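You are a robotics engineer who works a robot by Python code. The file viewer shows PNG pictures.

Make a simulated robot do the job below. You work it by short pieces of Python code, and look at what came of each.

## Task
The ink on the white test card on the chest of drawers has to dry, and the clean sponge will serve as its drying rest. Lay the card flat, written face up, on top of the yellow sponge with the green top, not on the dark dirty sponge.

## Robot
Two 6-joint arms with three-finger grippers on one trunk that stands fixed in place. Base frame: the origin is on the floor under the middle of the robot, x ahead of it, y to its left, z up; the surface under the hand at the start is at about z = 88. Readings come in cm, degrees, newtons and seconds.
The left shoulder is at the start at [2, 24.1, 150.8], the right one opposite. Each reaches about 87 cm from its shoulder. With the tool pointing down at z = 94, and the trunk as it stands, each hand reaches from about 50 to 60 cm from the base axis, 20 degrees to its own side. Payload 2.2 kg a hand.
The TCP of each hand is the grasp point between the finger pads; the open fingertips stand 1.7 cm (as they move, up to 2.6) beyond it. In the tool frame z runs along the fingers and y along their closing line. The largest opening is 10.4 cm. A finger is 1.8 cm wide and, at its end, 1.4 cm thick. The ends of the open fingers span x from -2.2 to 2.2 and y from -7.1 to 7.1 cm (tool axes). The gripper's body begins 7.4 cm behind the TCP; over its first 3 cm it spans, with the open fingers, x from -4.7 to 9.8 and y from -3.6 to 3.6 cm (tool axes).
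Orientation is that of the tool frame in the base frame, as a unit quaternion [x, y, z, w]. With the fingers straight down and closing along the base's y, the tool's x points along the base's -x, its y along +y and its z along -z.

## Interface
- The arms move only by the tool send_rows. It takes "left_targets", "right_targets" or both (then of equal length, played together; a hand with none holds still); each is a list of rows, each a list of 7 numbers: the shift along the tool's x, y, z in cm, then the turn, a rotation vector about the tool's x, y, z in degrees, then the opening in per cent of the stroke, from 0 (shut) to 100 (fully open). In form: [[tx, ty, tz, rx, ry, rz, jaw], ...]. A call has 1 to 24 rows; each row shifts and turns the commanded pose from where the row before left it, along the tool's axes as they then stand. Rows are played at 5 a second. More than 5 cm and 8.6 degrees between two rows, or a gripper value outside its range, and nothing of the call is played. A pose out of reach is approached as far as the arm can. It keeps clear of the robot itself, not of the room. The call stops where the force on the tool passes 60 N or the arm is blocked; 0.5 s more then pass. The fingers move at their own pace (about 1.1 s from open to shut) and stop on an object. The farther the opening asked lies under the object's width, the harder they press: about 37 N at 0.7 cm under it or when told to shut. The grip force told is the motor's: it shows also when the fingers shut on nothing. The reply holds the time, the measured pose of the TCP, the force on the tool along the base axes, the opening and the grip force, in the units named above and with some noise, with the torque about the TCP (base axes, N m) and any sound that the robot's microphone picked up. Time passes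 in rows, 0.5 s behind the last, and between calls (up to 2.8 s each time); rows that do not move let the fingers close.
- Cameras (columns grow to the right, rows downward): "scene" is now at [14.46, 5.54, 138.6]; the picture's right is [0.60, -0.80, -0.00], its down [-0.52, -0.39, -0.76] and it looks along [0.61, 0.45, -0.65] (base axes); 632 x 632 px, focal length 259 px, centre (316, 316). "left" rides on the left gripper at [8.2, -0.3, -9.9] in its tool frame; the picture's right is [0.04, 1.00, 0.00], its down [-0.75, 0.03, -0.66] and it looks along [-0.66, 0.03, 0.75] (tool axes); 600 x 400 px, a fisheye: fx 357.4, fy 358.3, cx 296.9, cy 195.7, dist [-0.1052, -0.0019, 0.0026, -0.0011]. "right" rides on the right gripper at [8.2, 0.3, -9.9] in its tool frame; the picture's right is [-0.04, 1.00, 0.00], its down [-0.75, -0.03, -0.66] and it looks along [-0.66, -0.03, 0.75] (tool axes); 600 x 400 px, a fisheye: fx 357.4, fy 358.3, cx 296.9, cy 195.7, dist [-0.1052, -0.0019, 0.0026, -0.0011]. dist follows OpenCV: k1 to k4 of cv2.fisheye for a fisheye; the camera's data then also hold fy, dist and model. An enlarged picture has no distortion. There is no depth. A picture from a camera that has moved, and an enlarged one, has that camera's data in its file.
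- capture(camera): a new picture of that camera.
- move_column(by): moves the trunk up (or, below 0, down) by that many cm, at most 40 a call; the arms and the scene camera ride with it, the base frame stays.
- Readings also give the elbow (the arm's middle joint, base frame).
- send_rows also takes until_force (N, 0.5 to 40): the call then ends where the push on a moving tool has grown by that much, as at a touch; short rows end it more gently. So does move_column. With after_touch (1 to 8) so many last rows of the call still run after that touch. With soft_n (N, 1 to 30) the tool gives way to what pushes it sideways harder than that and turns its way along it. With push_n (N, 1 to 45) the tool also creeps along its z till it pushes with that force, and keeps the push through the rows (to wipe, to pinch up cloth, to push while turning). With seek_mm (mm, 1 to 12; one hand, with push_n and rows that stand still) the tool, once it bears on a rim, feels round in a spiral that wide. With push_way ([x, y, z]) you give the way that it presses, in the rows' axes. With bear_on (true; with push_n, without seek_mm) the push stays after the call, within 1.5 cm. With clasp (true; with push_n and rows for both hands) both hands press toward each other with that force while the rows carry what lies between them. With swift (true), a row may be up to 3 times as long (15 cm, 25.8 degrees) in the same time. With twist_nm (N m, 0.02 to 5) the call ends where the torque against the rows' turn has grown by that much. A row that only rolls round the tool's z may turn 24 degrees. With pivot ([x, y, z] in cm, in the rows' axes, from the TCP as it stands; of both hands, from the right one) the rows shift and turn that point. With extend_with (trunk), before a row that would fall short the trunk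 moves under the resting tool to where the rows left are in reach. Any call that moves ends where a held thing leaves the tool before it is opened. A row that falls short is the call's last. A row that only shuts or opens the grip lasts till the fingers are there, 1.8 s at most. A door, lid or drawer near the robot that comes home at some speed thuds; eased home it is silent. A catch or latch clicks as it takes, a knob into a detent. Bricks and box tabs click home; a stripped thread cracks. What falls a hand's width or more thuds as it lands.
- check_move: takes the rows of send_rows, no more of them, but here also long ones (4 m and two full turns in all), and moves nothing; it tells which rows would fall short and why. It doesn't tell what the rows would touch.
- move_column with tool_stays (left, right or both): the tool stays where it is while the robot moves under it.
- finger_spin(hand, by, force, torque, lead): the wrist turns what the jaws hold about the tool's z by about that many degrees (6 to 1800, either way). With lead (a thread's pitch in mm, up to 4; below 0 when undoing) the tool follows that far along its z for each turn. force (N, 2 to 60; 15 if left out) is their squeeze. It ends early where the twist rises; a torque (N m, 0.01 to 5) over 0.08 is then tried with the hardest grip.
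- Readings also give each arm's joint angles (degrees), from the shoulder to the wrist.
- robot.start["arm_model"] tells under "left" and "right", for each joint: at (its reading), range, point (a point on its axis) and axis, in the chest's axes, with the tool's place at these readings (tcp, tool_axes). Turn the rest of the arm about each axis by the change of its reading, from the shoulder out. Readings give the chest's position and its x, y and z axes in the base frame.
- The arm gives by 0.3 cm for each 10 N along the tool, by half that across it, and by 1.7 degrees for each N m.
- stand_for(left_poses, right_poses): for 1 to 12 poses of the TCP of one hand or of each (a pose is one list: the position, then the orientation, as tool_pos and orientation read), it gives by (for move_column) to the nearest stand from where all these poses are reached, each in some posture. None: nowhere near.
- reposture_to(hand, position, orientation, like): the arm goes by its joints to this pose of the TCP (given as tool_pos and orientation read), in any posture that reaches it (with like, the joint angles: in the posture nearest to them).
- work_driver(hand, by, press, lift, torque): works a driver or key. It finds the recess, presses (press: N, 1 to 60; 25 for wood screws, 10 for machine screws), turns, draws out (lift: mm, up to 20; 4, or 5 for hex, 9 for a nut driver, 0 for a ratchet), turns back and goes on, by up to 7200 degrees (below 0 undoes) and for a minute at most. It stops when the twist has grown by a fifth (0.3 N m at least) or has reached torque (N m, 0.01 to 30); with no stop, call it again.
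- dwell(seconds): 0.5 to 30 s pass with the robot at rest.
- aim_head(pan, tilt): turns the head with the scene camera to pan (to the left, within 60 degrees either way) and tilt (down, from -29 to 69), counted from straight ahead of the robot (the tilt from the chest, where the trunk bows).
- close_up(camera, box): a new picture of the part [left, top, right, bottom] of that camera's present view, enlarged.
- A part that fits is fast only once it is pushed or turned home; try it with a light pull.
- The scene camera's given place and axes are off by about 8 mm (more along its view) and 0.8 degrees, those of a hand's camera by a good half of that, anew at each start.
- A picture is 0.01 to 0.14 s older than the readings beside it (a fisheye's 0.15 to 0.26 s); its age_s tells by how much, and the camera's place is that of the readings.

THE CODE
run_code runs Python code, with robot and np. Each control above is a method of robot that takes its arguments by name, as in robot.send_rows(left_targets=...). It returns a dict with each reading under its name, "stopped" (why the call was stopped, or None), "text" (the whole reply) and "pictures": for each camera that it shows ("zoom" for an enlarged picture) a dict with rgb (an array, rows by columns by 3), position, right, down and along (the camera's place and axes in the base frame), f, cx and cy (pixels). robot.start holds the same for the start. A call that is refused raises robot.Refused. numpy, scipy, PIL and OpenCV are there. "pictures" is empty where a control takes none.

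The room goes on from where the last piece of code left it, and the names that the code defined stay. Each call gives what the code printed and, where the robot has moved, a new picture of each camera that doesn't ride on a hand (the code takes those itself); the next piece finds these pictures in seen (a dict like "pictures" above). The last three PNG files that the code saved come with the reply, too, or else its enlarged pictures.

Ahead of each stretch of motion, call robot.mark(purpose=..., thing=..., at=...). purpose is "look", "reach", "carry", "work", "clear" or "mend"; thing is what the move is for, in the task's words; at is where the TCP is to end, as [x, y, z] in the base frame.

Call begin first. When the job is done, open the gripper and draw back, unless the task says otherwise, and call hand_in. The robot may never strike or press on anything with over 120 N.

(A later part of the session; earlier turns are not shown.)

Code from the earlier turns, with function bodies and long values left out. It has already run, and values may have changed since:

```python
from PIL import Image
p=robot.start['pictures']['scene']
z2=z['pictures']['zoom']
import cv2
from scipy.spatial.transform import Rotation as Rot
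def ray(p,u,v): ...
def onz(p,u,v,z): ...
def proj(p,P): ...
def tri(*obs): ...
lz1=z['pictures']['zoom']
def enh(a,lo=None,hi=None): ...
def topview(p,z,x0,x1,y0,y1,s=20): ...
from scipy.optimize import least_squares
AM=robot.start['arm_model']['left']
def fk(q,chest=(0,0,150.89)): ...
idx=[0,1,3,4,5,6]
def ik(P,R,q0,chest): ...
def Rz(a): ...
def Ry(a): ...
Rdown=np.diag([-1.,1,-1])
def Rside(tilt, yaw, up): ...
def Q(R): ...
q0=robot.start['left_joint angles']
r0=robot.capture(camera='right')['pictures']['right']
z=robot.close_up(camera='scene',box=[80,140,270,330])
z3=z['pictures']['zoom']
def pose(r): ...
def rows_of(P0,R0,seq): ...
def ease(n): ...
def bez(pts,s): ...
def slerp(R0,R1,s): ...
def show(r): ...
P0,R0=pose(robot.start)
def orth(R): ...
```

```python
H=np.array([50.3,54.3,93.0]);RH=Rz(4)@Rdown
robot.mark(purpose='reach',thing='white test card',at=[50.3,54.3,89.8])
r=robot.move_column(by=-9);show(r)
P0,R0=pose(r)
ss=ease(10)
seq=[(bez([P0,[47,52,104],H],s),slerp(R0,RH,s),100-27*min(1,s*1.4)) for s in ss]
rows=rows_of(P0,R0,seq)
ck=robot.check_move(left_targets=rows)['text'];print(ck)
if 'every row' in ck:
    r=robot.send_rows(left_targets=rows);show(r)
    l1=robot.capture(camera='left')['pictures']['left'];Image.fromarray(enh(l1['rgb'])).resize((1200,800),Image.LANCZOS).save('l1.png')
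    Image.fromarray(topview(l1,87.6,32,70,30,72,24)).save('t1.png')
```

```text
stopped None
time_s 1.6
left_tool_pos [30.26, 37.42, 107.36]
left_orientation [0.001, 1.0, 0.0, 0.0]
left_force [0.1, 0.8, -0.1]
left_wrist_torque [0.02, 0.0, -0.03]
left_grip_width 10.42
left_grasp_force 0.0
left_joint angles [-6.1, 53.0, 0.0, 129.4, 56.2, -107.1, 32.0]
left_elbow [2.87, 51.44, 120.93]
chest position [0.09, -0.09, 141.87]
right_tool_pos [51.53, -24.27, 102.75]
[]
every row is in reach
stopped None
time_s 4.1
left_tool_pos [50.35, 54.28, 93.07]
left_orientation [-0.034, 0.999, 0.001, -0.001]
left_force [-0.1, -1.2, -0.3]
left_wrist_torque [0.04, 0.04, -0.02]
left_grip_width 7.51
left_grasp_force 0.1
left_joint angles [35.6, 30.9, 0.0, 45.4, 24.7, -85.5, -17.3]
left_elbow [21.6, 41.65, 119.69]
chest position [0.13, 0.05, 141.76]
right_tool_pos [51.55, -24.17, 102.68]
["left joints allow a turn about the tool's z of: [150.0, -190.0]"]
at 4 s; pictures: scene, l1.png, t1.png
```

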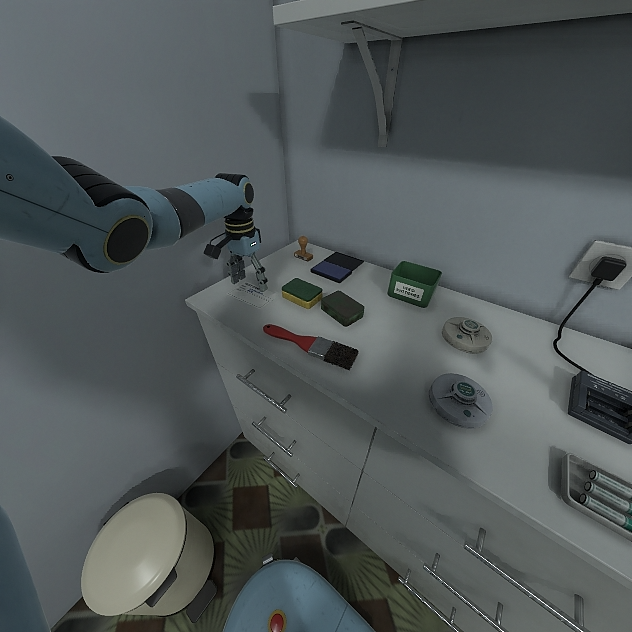

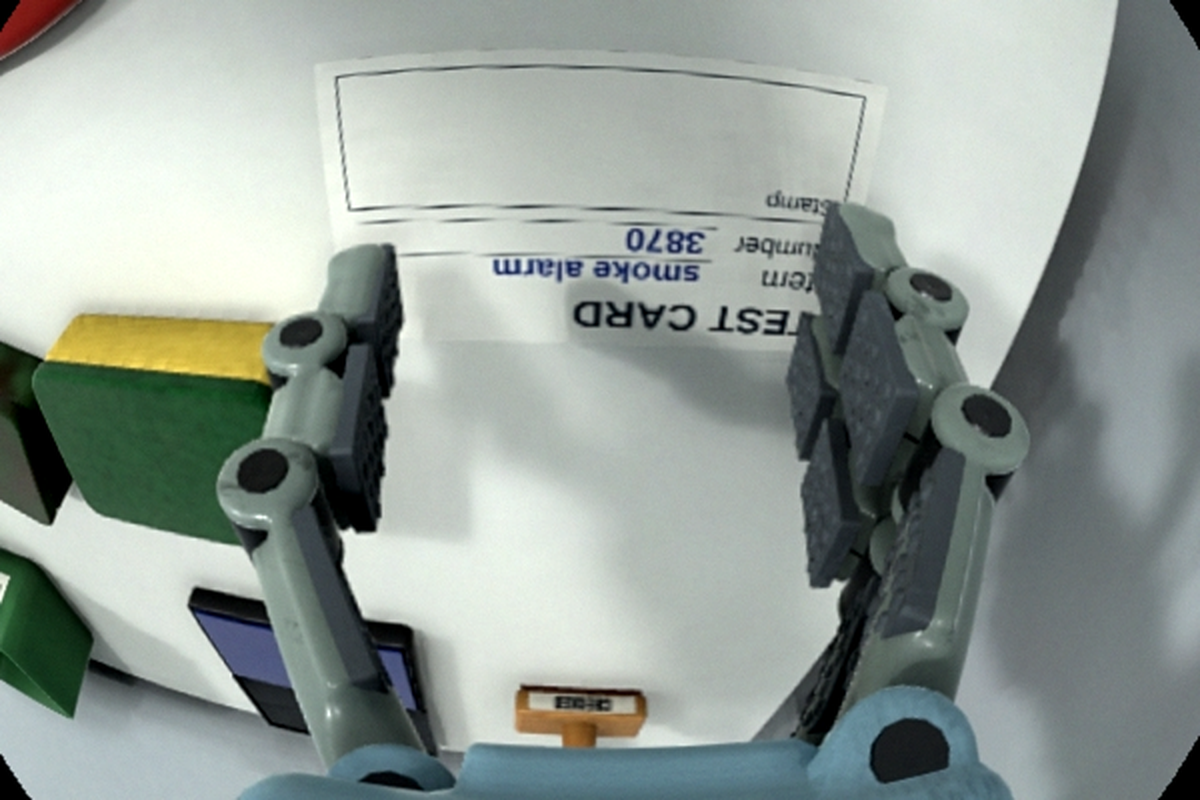

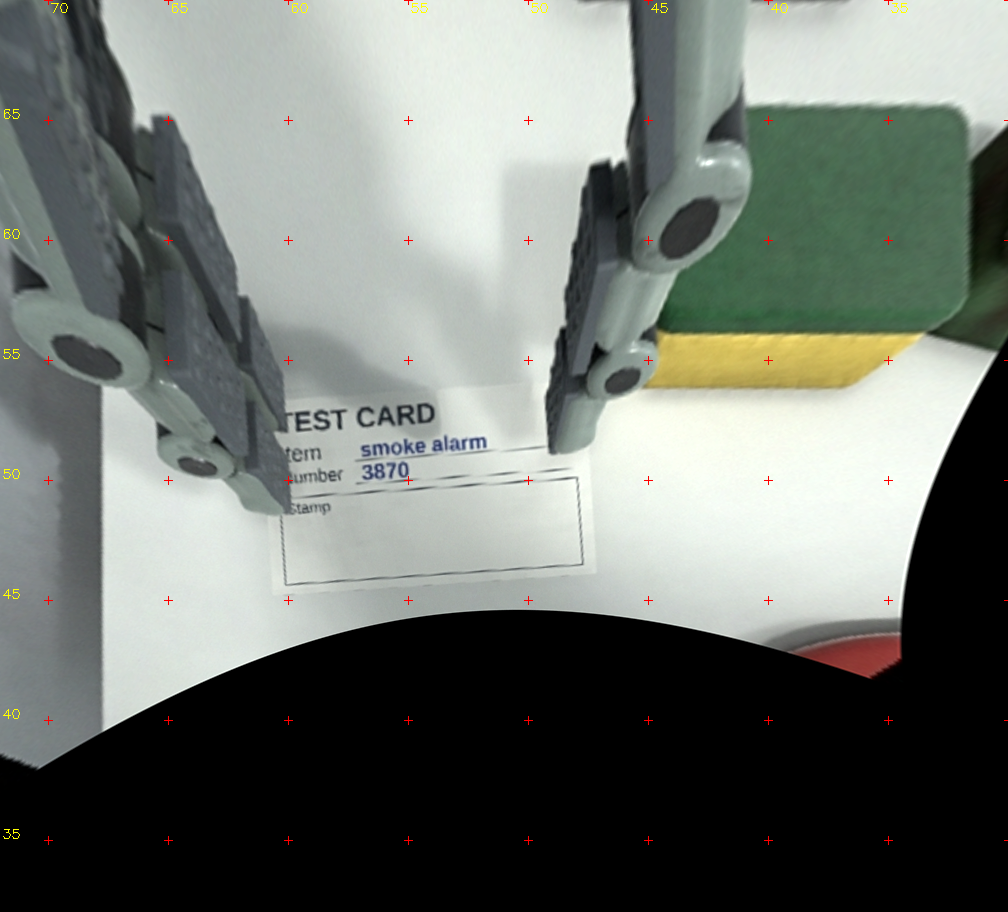

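```python
print('c2',tri((l1,315/2,66/2),(lz1,76,324)))
print('box nr',tri((l1,336/2,76/2),(lz1,85,330)))
print('box fr',tri((l1,349/2,210/2),(lz1,78,382)))
for zz in (88,88.3,88.6):
    a=onz(l1,315/2,66/2,zz);b=onz(l1,887/2,87/2,zz);c=onz(l1,600/2,344/2,zz)
    u=(b-a)/np.linalg.norm(b-a);n=np.array([u[1],-u[0],0])
    print(zz,a,b,'len',np.linalg.norm(a-b),'wid',(c-a)@n,'yaw',np.degrees(np.arctan2(n[1],n[0])),'ctr',(a+b)/2+n*((c-a)@n)/2,'ink',onz(l1,493/2,268/2,zz),onz(l1,705/2,240/2,zz), 'scene len',np.linalg.norm(onz(z2,197,292,zz)-onz(z2,392,388.5,zz)))
    print('   edge l0',[onz(lz1,*uv,zz) for uv in ((528,169),(300,160),(100,155))])
z=robot.close_up(camera='scene',box=[195,225,300,330]);z3=z['pictures']['zoom'];Image.fromarray(enh(z3['rgb'])).save('z3.png')
Image.fromarray(enh(lz1['rgb'],50,130)).resize((1200,1200),Image.LANCZOS).save('lz1.png')
```

```text
c2 (array([45.98, 47.51, 88.35]), [np.float64(0.024293440923282363), np.float64(0.024293440923285524)])
box nr (array([46.27, 48.05, 88.42]), [np.float64(0.0006230628157866761), np.float64(0.0006230628157902378)])
box fr (array([49.69, 48.29, 88.45]), [np.float64(0.020848185583646775), np.float64(0.02084818558362396)])
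88 [46.1  47.36 88.  ] [45.16 60.47 88.  ] len 13.13984354729101 wid 7.883850781341551 yaw 4.1106523434593285 ctr [49.56 54.2  88.  ] ink [51.4  51.81 88.  ] [50.04 56.87 88.  ] scene len 12.565952434967445
   edge l0 [array([36.83, 67.19, 88.  ]), array([36.85, 56.38, 88.  ]), array([37.  , 47.06, 88.  ])]
88.3 [46.02 47.48 88.3 ] [45.1  60.32 88.3 ] len 12.877919755650659 wid 7.72669760962046 yaw 4.1106523434592885 ctr [49.41 54.18 88.3 ] ink [51.21 51.84 88.3 ] [49.88 56.8  88.3 ] scene len 12.491450740688974
   edge l0 [array([36.71, 66.95, 88.3 ]), array([36.73, 56.23, 88.3 ]), array([36.89, 46.98, 88.3 ])]
88.6 [45.94 47.6  88.6 ] [45.04 60.18 88.6 ] len 12.615995964010311 wid 7.569544437899367 yaw 4.1106523434593125 ctr [49.26 54.16 88.6 ] ink [51.03 51.87 88.6 ] [49.73 56.73 88.6 ] scene len 12.416949046410512
   edge l0 [array([36.59, 66.71, 88.6 ]), array([36.62, 56.08, 88.6 ]), array([36.77, 46.9 , 88.6 ])]
at 4 s; pictures: z3.png, lz1.png
```

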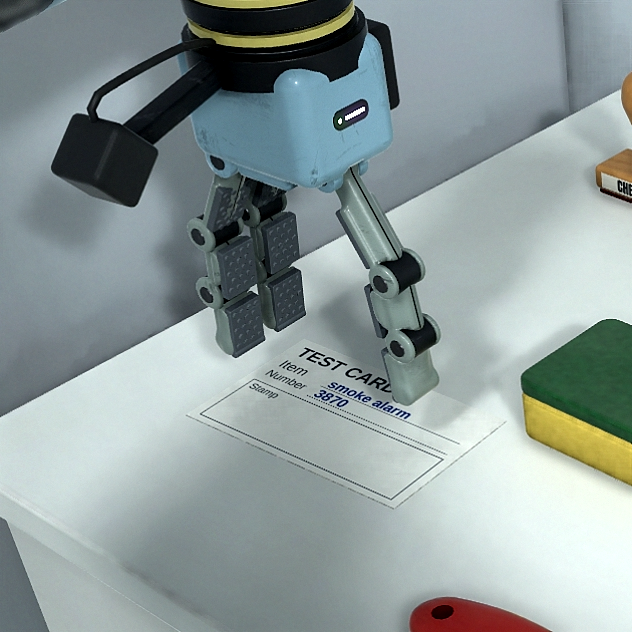

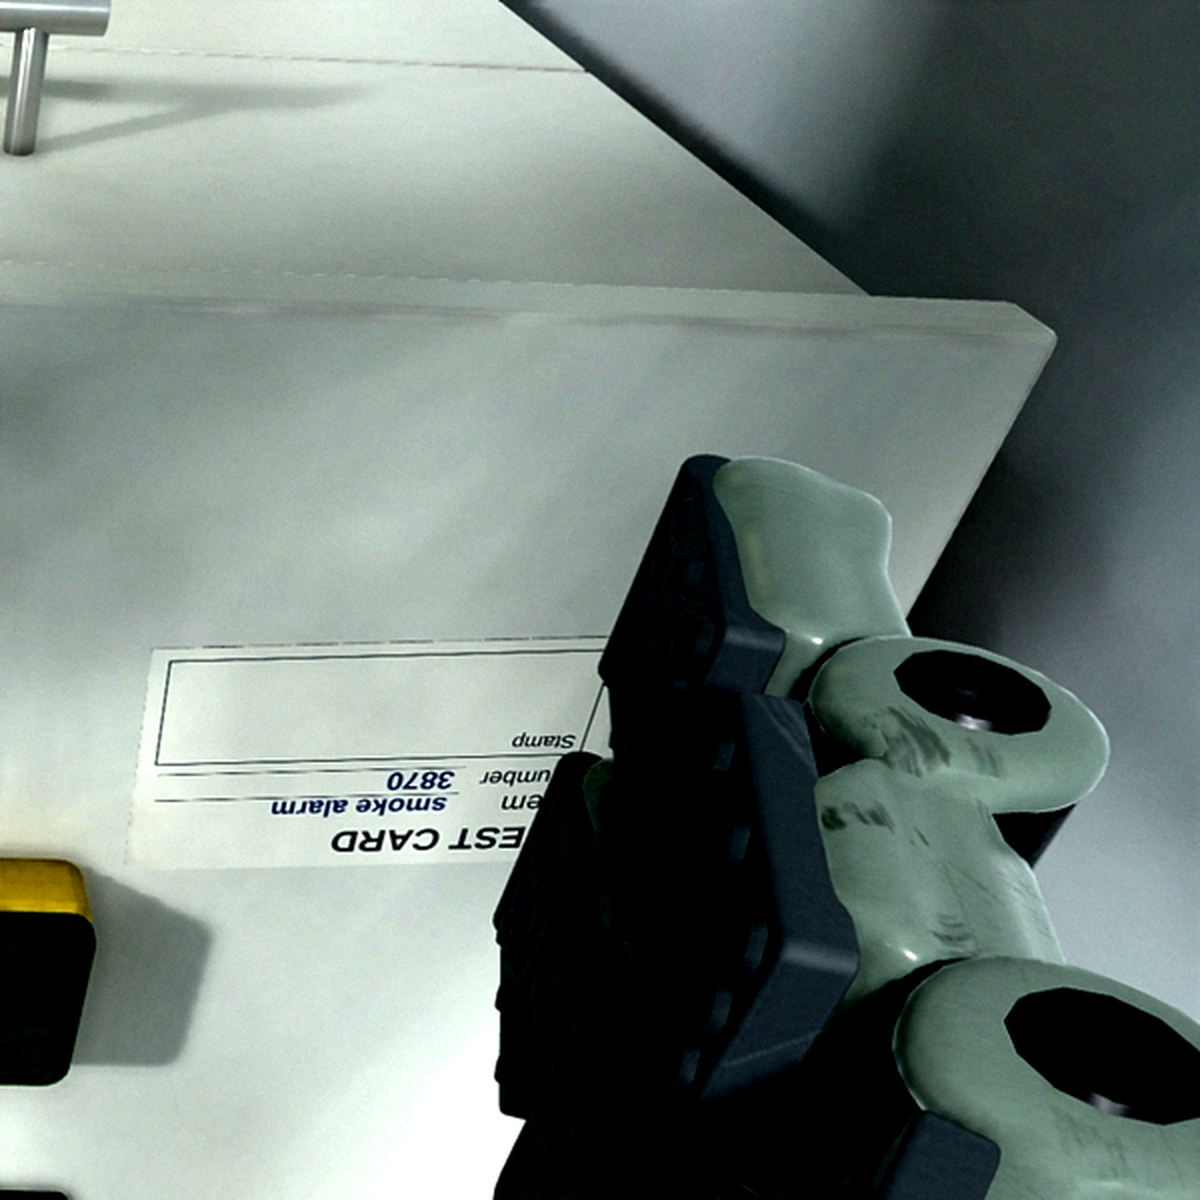

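```python
robot.mark(purpose='reach',thing='white test card',at=[50.0,54.25,90.5])
P0,R0=H.copy(),RH
zs=[92.4,91.8,91.4,91.15]+list(np.arange(91.0,89.6,-0.12))
seq=[([max(50.0,50.3-0.1*(i+1)),54.27,zz],RH,73) for i,zz in enumerate(zs)]
r=robot.send_rows(left_targets=rows_of(P0,R0,seq),until_force=3);show(r)
l2=robot.capture(camera='left')['pictures']['left'];Image.fromarray(enh(l2['rgb'])).resize((1200,800),Image.LANCZOS).save('l1.png')
z=robot.close_up(camera='scene',box=[195,225,300,330]);z3=z['pictures']['zoom'];Image.fromarray(enh(z3['rgb'])).save('z3.png')
```

```text
stopped stopped in row 14 (left hand): the force on the tool changed by as much as was asked; the commanded pose now lies on the row's line, as far along as the tool got
time_s 7.3
left_tool_pos [50.13, 54.31, 90.43]
left_orientation [-0.034, 0.999, 0.001, 0.0]
left_force [0.5, 0.5, 1.4]
left_wrist_torque [-0.08, -0.04, 0.0]
left_grip_width 7.51
left_grasp_force 0.1
left_joint angles [36.3, 29.8, 0.0, 39.7, 23.9, -80.6, -18.8]
left_elbow [21.86, 41.23, 119.24]
chest position [0.11, 0.03, 141.75]
right_tool_pos [51.54, -24.19, 102.68]
["left joints allow a turn about the tool's z of: [150.0, -190.0]", "stopped in row 14 (left hand): the force on the tool changed by as much as was asked; the commanded pose now lies on the row's line, as far along as the tool got"]
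at 7 s; pictures: scene, l1.png, z3.png
```

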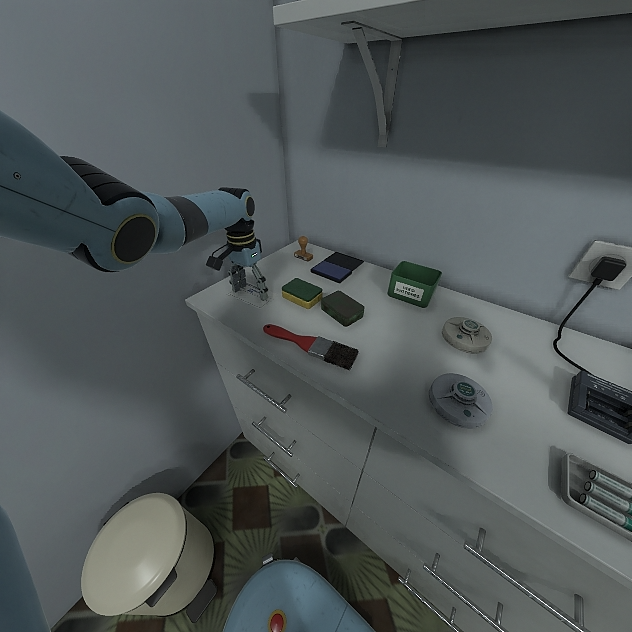

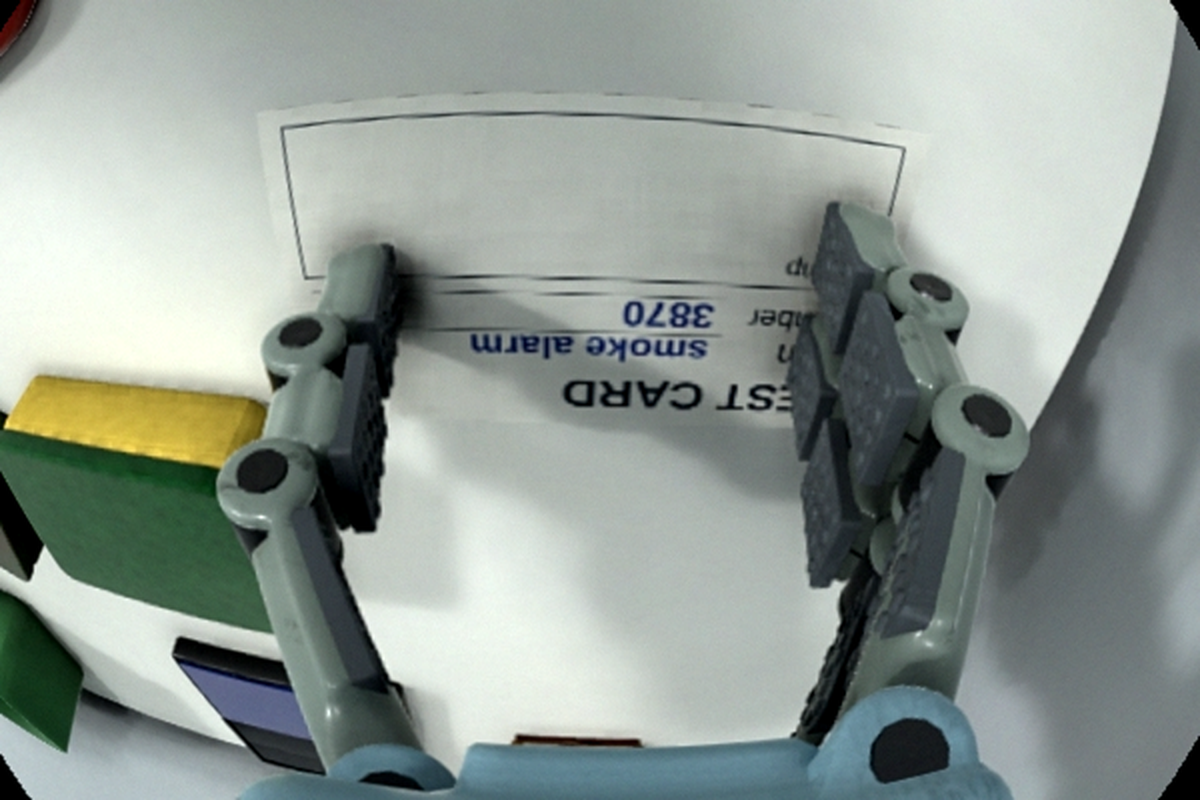

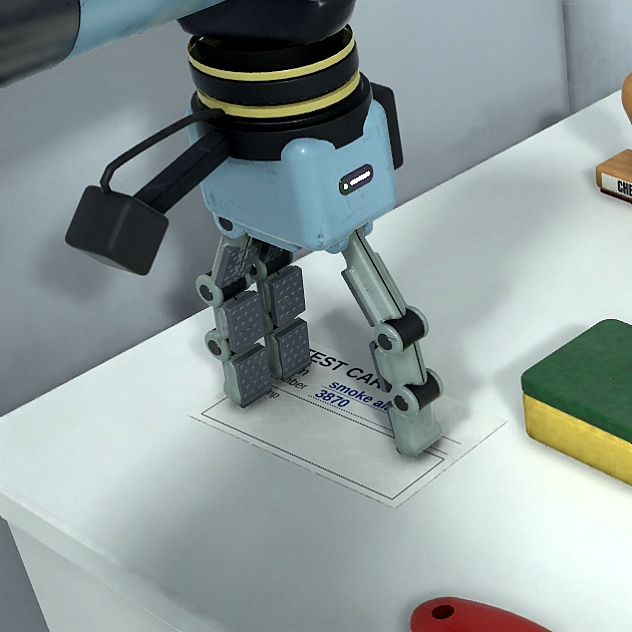

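```python
P0=np.array([50.05,54.27,90.43]);R0=RH
E=np.array([38.8,52.8,90.43])
robot.mark(purpose='work',thing='white test card',at=E.tolist())
seq=[(P0,R0,73)]*2+[(P0+(E-P0)*s,slerp(R0,Rdown,s),73) for s in ease(16)]
r=robot.send_rows(left_targets=rows_of(P0,R0,seq),push_n=5);show(r)
l3=robot.capture(camera='left')['pictures']['left'];Image.fromarray(enh(l3['rgb'])).resize((1200,800),Image.LANCZOS).save('l1.png')
z=robot.close_up(camera='scene',box=[170,245,275,350]);z3=z['pictures']['zoom'];Image.fromarray(enh(z3['rgb'])).save('z3.png')
Image.fromarray(topview(l3,88.35,28,56,38,70,30)).save('t1.png')
```

```text
stopped None
time_s 11.4
left_tool_pos [38.9, 52.83, 90.35]
left_orientation [-0.002, 1.0, 0.001, 0.001]
left_force [0.0, -1.3, 3.6]
left_wrist_torque [0.02, -0.06, 0.01]
left_grip_width 7.55
left_grasp_force 0.5
left_joint angles [6.4, 40.1, 0.0, 77.0, 39.9, -86.1, -8.1]
left_elbow [7.8, 46.13, 116.11]
chest position [0.11, 0.02, 141.75]
right_tool_pos [51.54, -24.19, 102.67]
["left joints allow a turn about the tool's z of: [160.0, -180.0]"]
at 12 s; pictures: scene, l1.png, z3.png, t1.png
```

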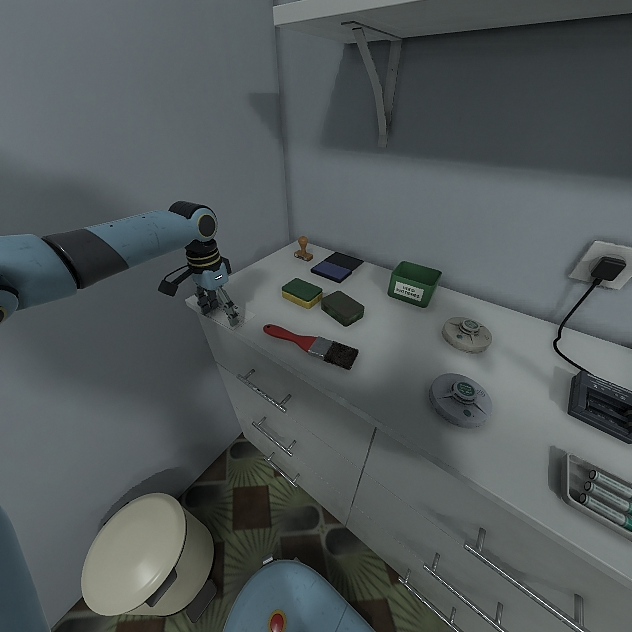

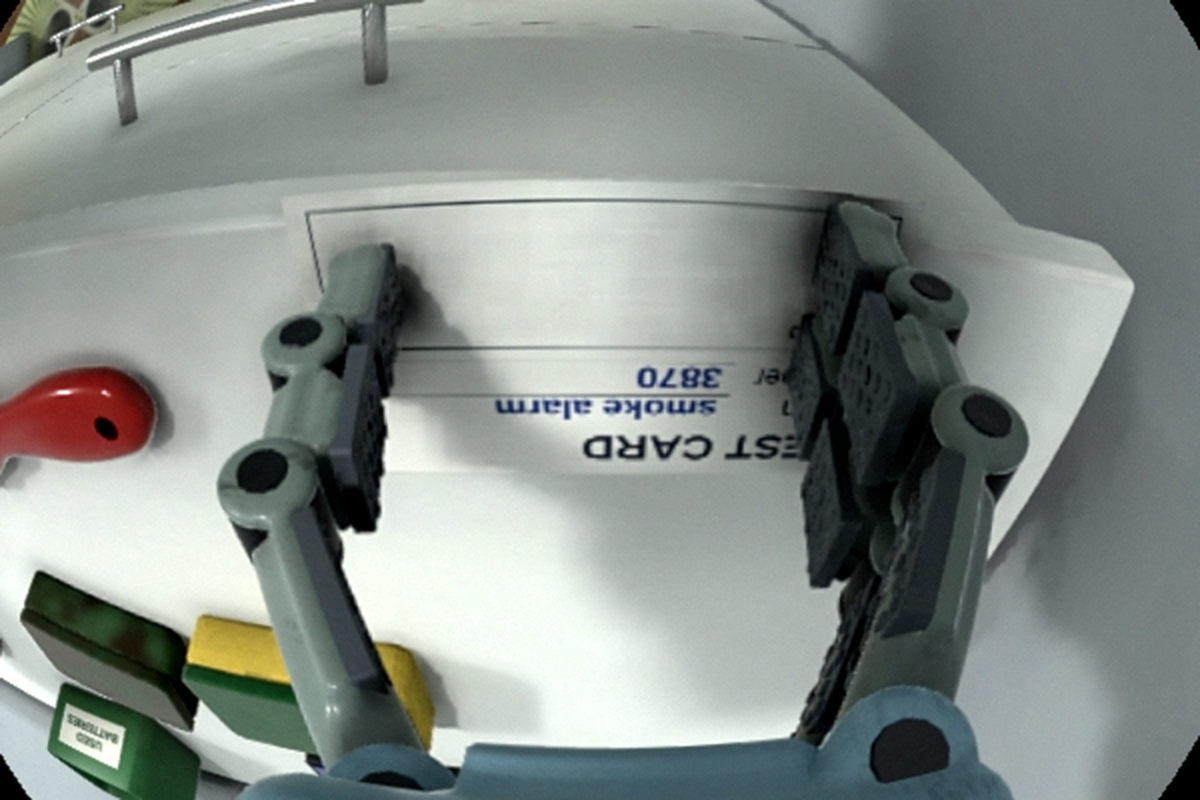

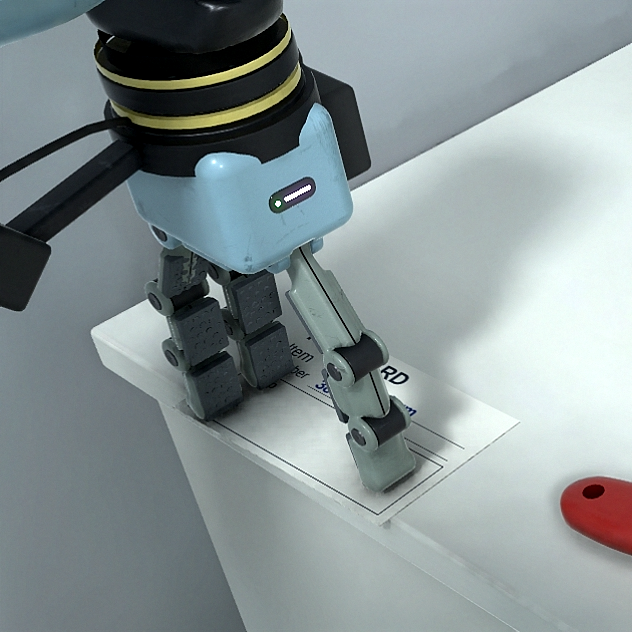

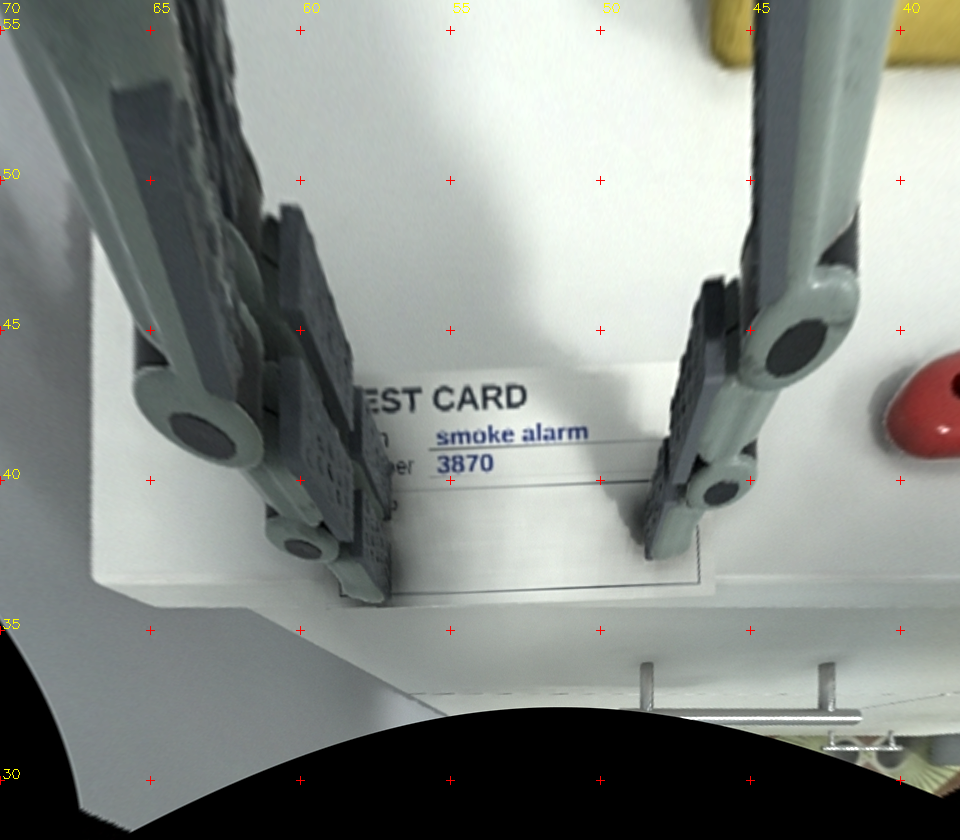

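```python
P0=np.array([38.8,52.8,90.35]);R0=Rdown
E=np.array([37.0,52.8,90.35]);RE=Rz(-1.5)@Rdown
robot.mark(purpose='work',thing='white test card',at=E.tolist())
seq=[(P0,R0,73)]+[(P0+(E-P0)*s,slerp(R0,RE,s),73) for s in ease(7)]
r=robot.send_rows(left_targets=rows_of(P0,R0,seq),push_n=7);show(r)
l4=robot.capture(camera='left')['pictures']['left'];Image.fromarray(enh(l4['rgb'])).resize((1200,800),Image.LANCZOS).save('l1.png')
z=robot.close_up(camera='scene',box=[170,245,275,350]);z4=z['pictures']['zoom'];Image.fromarray(enh(z4['rgb'])).resize((1264,1264),Image.LANCZOS).save('z3.png')
Image.fromarray(topview(l4,88.35,28,56,38,70,30)).save('t1.png')
```

```text
stopped None
time_s 13.6
left_tool_pos [37.14, 52.76, 90.39]
left_orientation [0.012, 1.0, 0.0, 0.002]
left_force [2.2, 0.3, 6.0]
left_wrist_torque [0.04, -0.06, -0.01]
left_grip_width 7.55
left_grasp_force 0.2
left_joint angles [2.2, 42.3, 0.0, 80.6, 42.4, -84.8, -7.7]
left_elbow [5.91, 47.04, 116.38]
chest position [0.1, 0.0, 141.76]
right_tool_pos [51.54, -24.2, 102.68]
["left joints allow a turn about the tool's z of: [160.0, -180.0]"]
at 14 s; pictures: scene, l1.png, z3.png, t1.png
```

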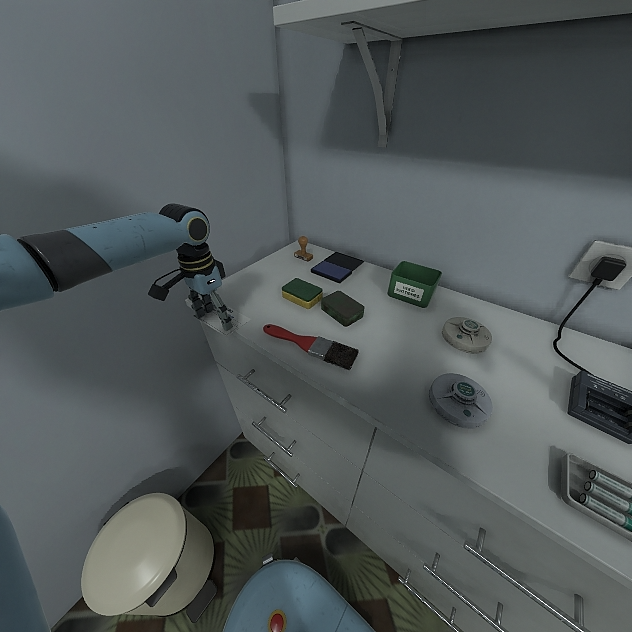

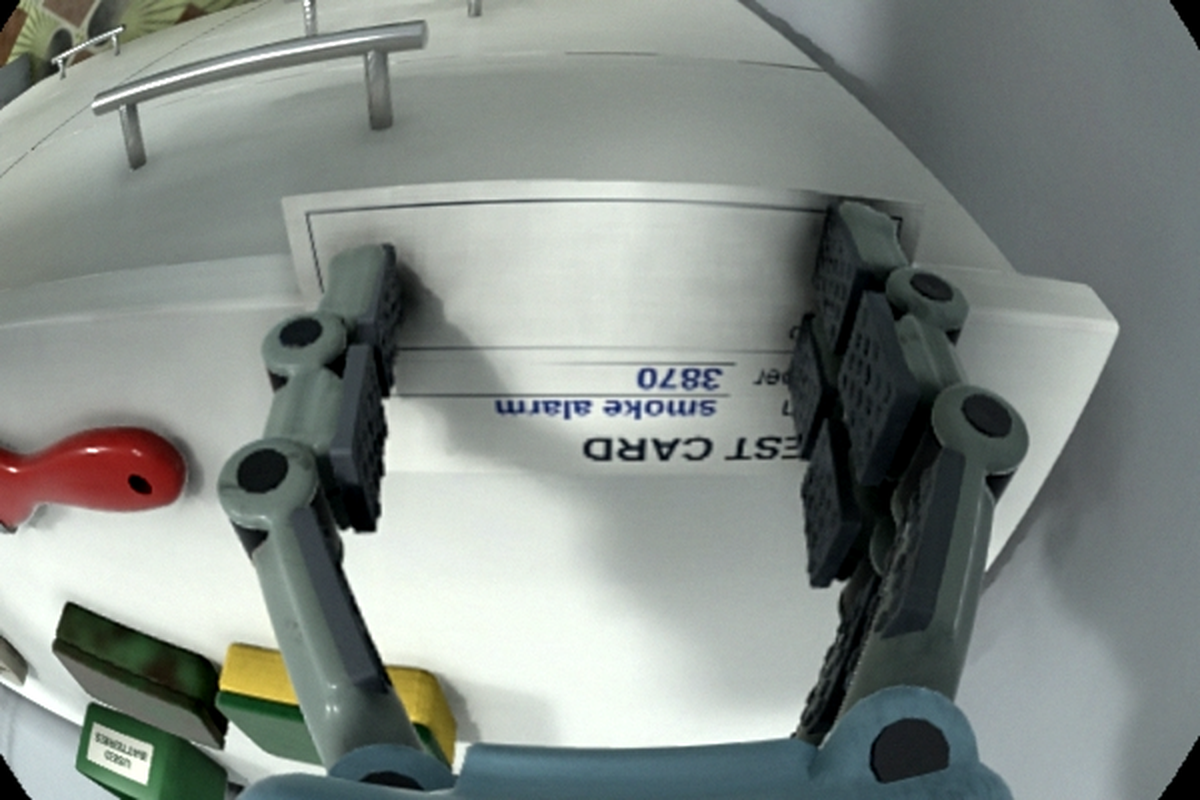

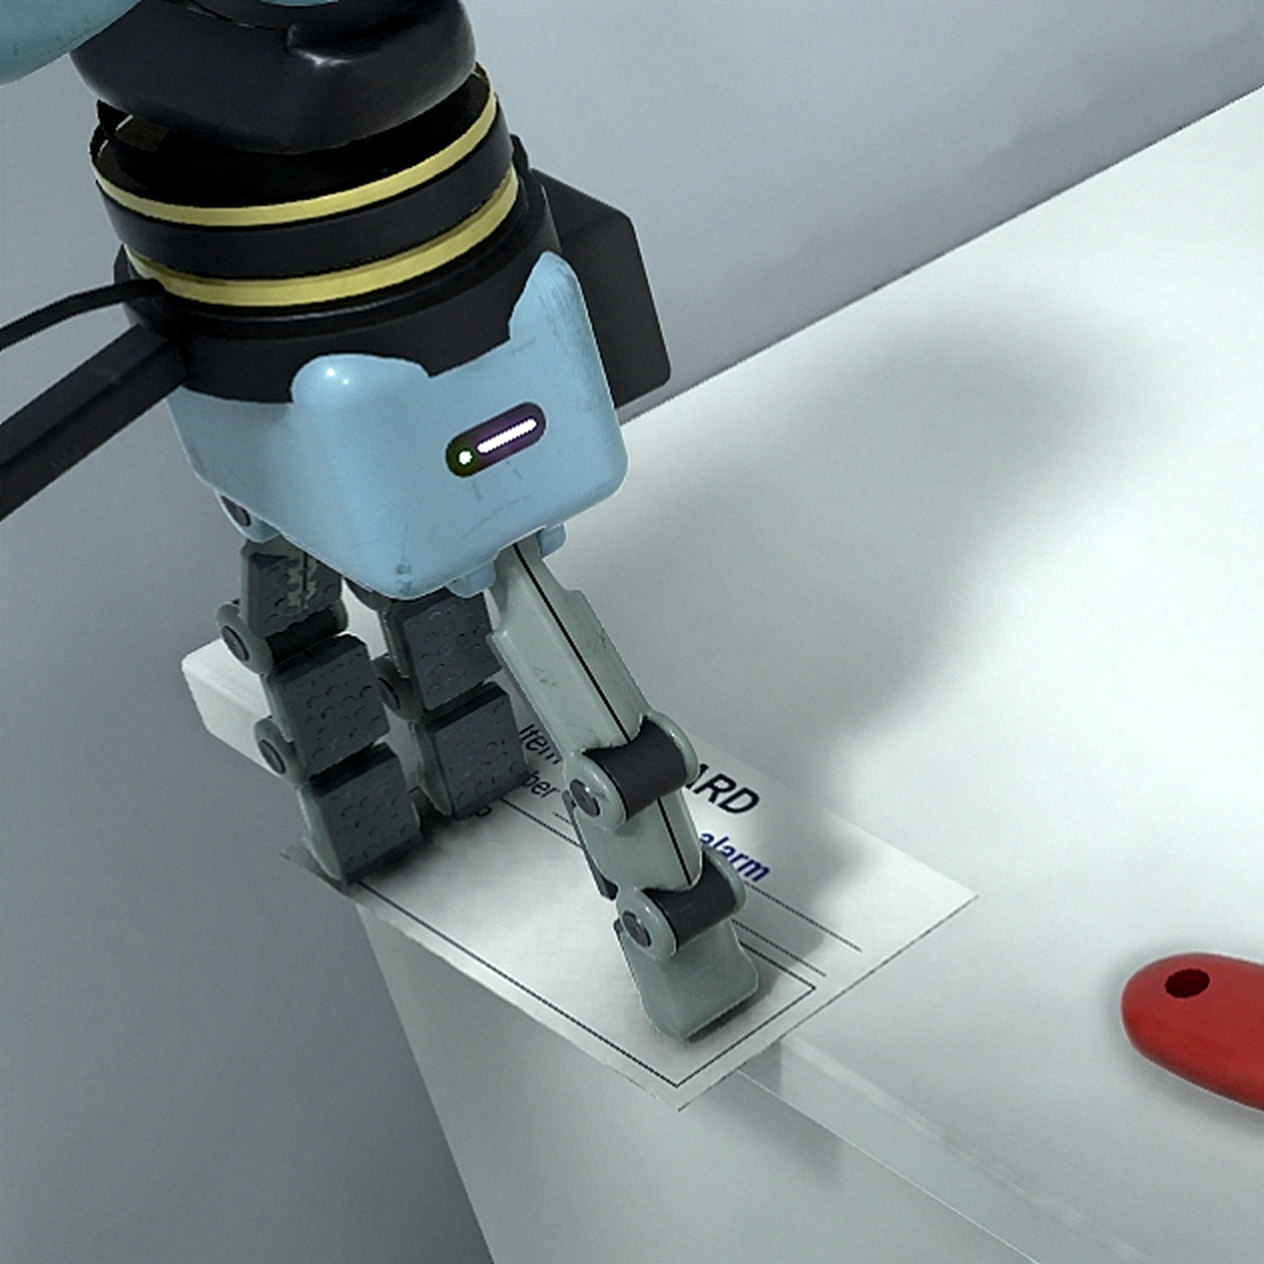

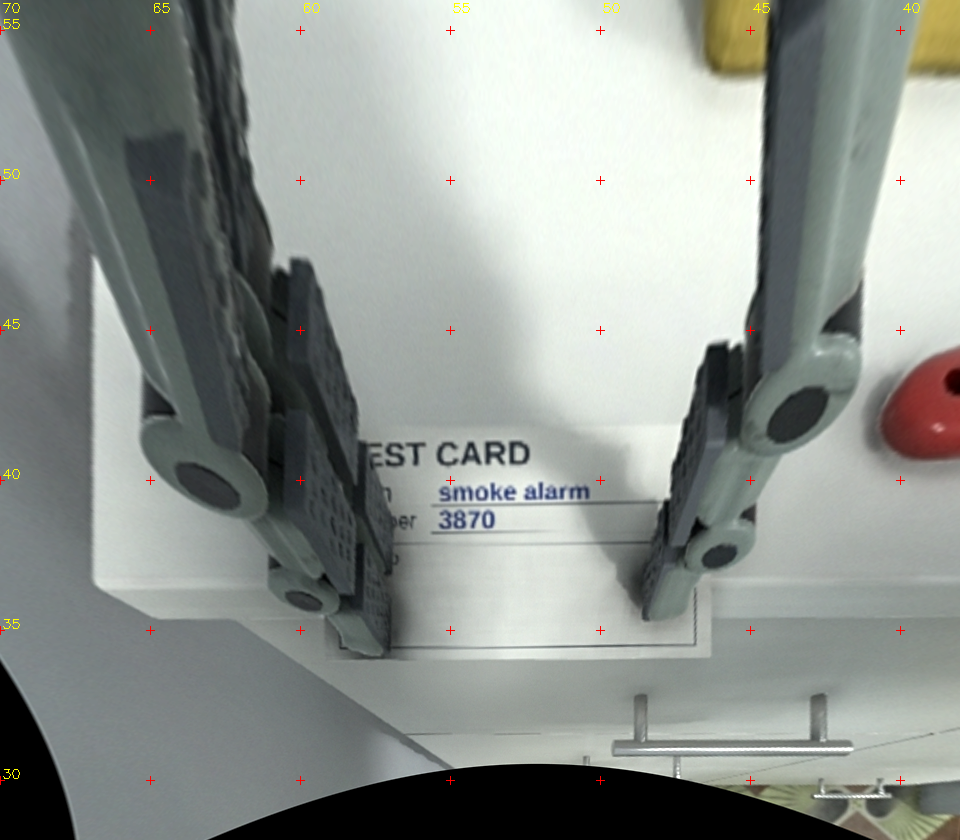

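```python
for zz in (88.3,87.7):
  print(zz)
  for n,uv in dict(nf0=(345,878),nf1=(423,838),ff0=(455,818),ff1=(527,782),sf0=(685,1038),sf1=(757,995),c2=(680,1109),c3=(977,896),c1=(280,850),edge=(780,1041)).items():
    print('  ',n,onz(z4,uv[0]/2,uv[1]/2,zz))
z=robot.close_up(camera='left',box=[350,70,500,220]);lz=z['pictures']['zoom']
im=np.ascontiguousarray(cv2.resize(enh(lz['rgb']),None,fx=1.5,fy=1.5))
P,R=pose(r)
for x in (-2.2,-.4,.4,2.2):
    for zt in (2.1,):
        cv2.drawMarker(im,tuple((proj(lz,P+R@[x,3.77,zt])*1.5).astype(int).tolist()),(255,0,0),0,10,1)
z=robot.close_up(camera='left',box=[110,70,260,220]);lzb=z['pictures']['zoom']
im2=np.ascontiguousarray(cv2.resize(enh(lzb['rgb']),None,fx=1.5,fy=1.5))
for x in (-.9,.9):
    cv2.drawMarker(im2,tuple((proj(lzb,P+R@[x,-3.77,2.1])*1.5).astype(int).tolist()),(255,0,0),0,10,1)
Image.fromarray(np.hstack([im2,im])).save('lz.png')
```

```text
88.3
   nf0 [35.38 56.62 88.3 ]
   nf1 [37.08 56.42 88.3 ]
   ff0 [37.86 56.44 88.3 ]
   ff1 [39.48 56.23 88.3 ]
   sf0 [36.49 47.38 88.3 ]
   sf1 [38.09 47.22 88.3 ]
   c2 [35.21 45.92 88.3 ]
   c3 [42.62 45.98 88.3 ]
   c1 [35.11 58.44 88.3 ]
   edge [37.51 45.86 88.3 ]
87.7
   nf0 [35.69 57.36 87.7 ]
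   nf1 [37.41 57.16 87.7 ]
   ff0 [38.2  57.18 87.7 ]
   ff1 [39.84 56.96 87.7 ]
   sf0 [36.81 47.98 87.7 ]
   sf1 [38.43 47.83 87.7 ]
   c2 [35.51 46.51 87.7 ]
   c3 [43.03 46.56 87.7 ]
   c1 [35.41 59.21 87.7 ]
   edge [37.85 46.45 87.7 ]
at 14 s; pictures: lz.png
```

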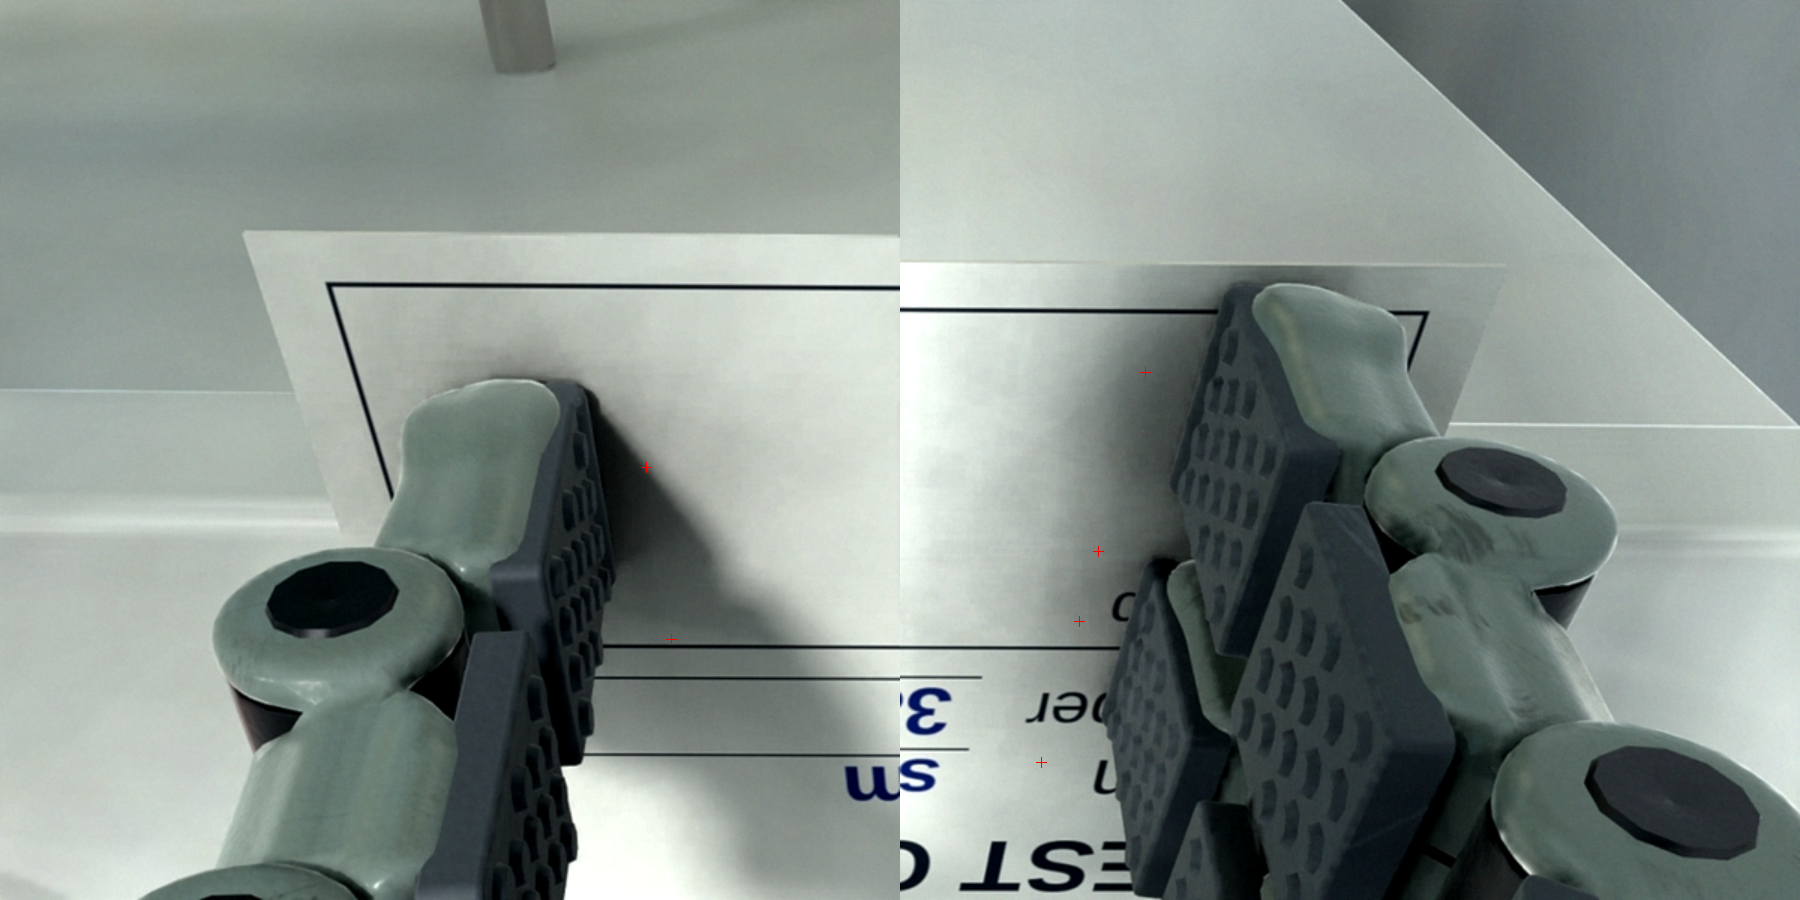

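```python
ch=np.array(r['chest position']);qn=np.array(r['left_joint angles'])
Pm,Rm=pose(r);Pf,Rf,_=fk(qn,ch);print('model err',Pf-Pm,Rot.from_matrix(Rf@Rm.T).as_rotvec(degrees=True),r['chest axes'])
ch=ch-(Pf-Pm)
Pc=np.array([37.05,52.78,90.35]);Rc=RE
PRE=np.array([30.3,52.7,88.05]);RP=Rside(0,0,1)
qa,_=ik(Pc+[0,0,1.6],Rc,qn,ch);qb,e=ik(PRE,RP,[-13,30,0,43,8,58,-64],ch);print(qa,qb,e)
def solve_pos(P,w,q):
    def f(x): return fk([x[0],x[1],0,x[2],*w],ch)[0]-P
    s=least_squares(f,[q[0],q[1],q[3]]);return np.array([s.x[0],s.x[1],0,s.x[2],*w])
def clear(P,R,j):
    h=j/100*5.2;m=99
    for zt in (2.6,0,-3):
        for x,y in [(a,b) for a in(-2.2,2.2) for b in (h,h+2)]+[(a,b) for a in(-.9,.9) for b in (-h,-h-2)]:
            X=P+R@[x,y,zt];m=min(m,np.hypot(max(34.8-X[0],0),max(X[2]-88.1,0)))
    return m
def swing(n=21,warp=0.0,verbose=False):
    seq=[(Pc+[0,0,.5],Rc,73),(Pc+[0,0,1.6],Rc,73)];q=qa
    for i in range(1,n+1):
        s=i/n;s=s+warp*np.sin(np.pi*s)
        P=bez([Pc+[0,0,1.6],[35.5,52.8,98],[28,53.5,95],[28,53,88.3],PRE],s)
        q=solve_pos(P,qa[4:]+(qb[4:]-qa[4:])*s,q);_,R,pts=fk(q,ch);R=orth(R);j=73-(73-32)*min(1,s*1.5)
        seq.append((P,R,j))
        if verbose: print(i+2,q.round(),P,'clr %.1f'%clear(P,R,j),'cam',P+R@[11,0,-10],'wrist',pts[5])
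    return seq
seq=swing(verbose=True);rows=rows_of(Pc,Rc,seq);print(np.linalg.norm(np.array(rows)[:,3:6],axis=1))
for n in (20,21,22):
  for w in (-.02,-.01,0,.01,.02):
    print(n,w,robot.check_move(left_targets=rows_of(Pc,Rc,swing(n,w)))['text'][:130])
```

```text
model err [ 0.08 -0.02  0.09] [ 0.1  -0.23  0.01] [[1.0, 0.0001, -0.004], [-0.0001, 1.0, 0.0002], [0.004, -0.0002, 1.0]]
[  1.89  43.98   0.    82.88  44.05 -86.79  -6.45] [-23.05  31.52   0.    55.77  14.45  55.02 -68.96] 8.731448862121258e-13
3 [ -5.  47.   0.  91.  43. -80.  -9.] [36.68 52.79 92.98] clr 1.7 cam [ 24.89  54.13 101.94] wrist [ 34.47  51.1  114.02]
4 [-11.  51.   0.  97.  41. -73. -12.] [36.18 52.82 93.78] clr 2.1 cam [ 24.07  55.36 102.01] wrist [ 32.11  50.04 114.42]
5 [-17.  55.   0. 102.  40. -67. -15.] [35.58 52.85 94.36] clr 2.5 cam [ 23.51  56.66 102.16] wrist [ 29.96  49.44 114.54]
6 [-23.  59.   0. 105.  38. -60. -18.] [34.92 52.9  94.74] clr 2.9 cam [ 23.21  57.99 102.35] wrist [ 28.01  49.2  114.46]
7 [-28.  63.   0. 106.  37. -53. -21.] [34.22 52.94 94.94] clr 3.5 cam [ 23.15  59.29 102.56] wrist [ 26.25  49.27 114.26]
8 [-33.  67.   0. 108.  36. -46. -24.] [33.49 52.98 94.96] clr 3.8 cam [ 23.32  60.51 102.76] wrist [ 24.71  49.6  113.98]
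9 [-38.  71.   0. 108.  34. -40. -27.] [32.78 53.02 94.84] clr 4.2 cam [ 23.71  61.62 102.89] wrist [ 23.36  50.16 113.63]
10 [-43.  75.   0. 107.  33. -33. -30.] [32.09 53.06 94.57] clr 4.5 cam [ 24.29  62.58 102.9 ] wrist [ 22.22  50.92 113.24]
11 [-47.  78.   0. 106.  31. -26. -33.] [31.44 53.08 94.19] clr 4.9 cam [ 24.94  63.37 102.73] wrist [ 21.23  51.85 112.75]
12 [-50.  80.   0. 105.  30. -19. -36.] [30.85 53.1  93.72] clr 4.5 cam [ 25.47  64.01 102.26] wrist [ 20.26  52.92 112.1 ]
13 [-52.  80.   0. 103.  29. -13. -39.] [30.34 53.11 93.16] clr 4.1 cam [ 25.47  64.54 101.33] wrist [ 19.01  54.05 111.09]
14 [-52.  76.   0. 100.  27.  -6. -42.] [29.9  53.1  92.55] clr 3.8 cam [24.7  64.97 99.85] wrist [ 17.26  55.03 109.49]
15 [-50.  69.   0.  97.  26.   1. -45.] [29.56 53.09 91.9 ] clr 3.5 cam [23.48 65.21 98.01] wrist [ 15.2   55.64 107.33]
16 [-48.  62.   0.  93.  24.   8. -48.] [29.31 53.07 91.24] clr 3.4 cam [22.26 65.23 96.08] wrist [ 13.22  55.79 104.81]
17 [-45.  56.   0.  89.  23.  15. -51.] [29.16 53.03 90.58] clr 3.2 cam [21.24 65.07 94.23] wrist [ 11.53  55.56 102.12]
18 [-42.  50.   0.  84.  21.  21. -54.] [29.11 52.99 89.95] clr 3.1 cam [20.5  64.82 92.56] wrist [10.23 55.09 99.41]
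19 [-38.  45.   0.  79.  20.  28. -57.] [29.17 52.94 89.37] clr 3.0 cam [20.04 64.54 91.12] wrist [ 9.34 54.52 96.78]
20 [-35.  40.   0.  74.  19.  35. -60.] [29.32 52.88 88.87] clr 2.9 cam [19.83 64.27 89.94] wrist [ 8.83 53.93 94.29]
21 [-31.  37.   0.  68.  17.  42. -63.] [29.57 52.82 88.46] clr 2.7 cam [19.83 64.04 89.03] wrist [ 8.65 53.41 91.98]
22 [-27.  34.   0.  62.  16.  48. -66.] [29.9  52.76 88.18] clr 2.4 cam [20.   63.85 88.4 ] wrist [ 8.75 52.99 89.9 ]
23 [-23.  32.   0.  56.  14.  55. -69.] [30.3  52.7  88.05] clr 1.9 cam [20.3  63.7  88.05] wrist [ 9.08 52.7  88.06]
[ 0.    0.   12.13 10.67  9.84  9.35  9.07  8.89  8.74  8.49  7.97  6.84
  5.1   5.19  6.65  7.18  7.05  6.67  6.28  5.96  5.75  5.62  5.56]
20 -0.02 every row is in reach
20 -0.01 every row is in reach
20 0 every row is in reach
20 0.01 every row is in reach
20 0.02 every row is in reach
21 -0.02 every row is in reach
21 -0.01 every row is in reach
21 0 every row is in reach
21 0.01 every row is in reach
21 0.02 every row is in reach
22 -0.02 every row is in reach
22 -0.01 every row is in reach
22 0 every row is in reach
22 0.01 every row is in reach
22 0.02 every row is in reach
at 14 s; pictures: scene
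```

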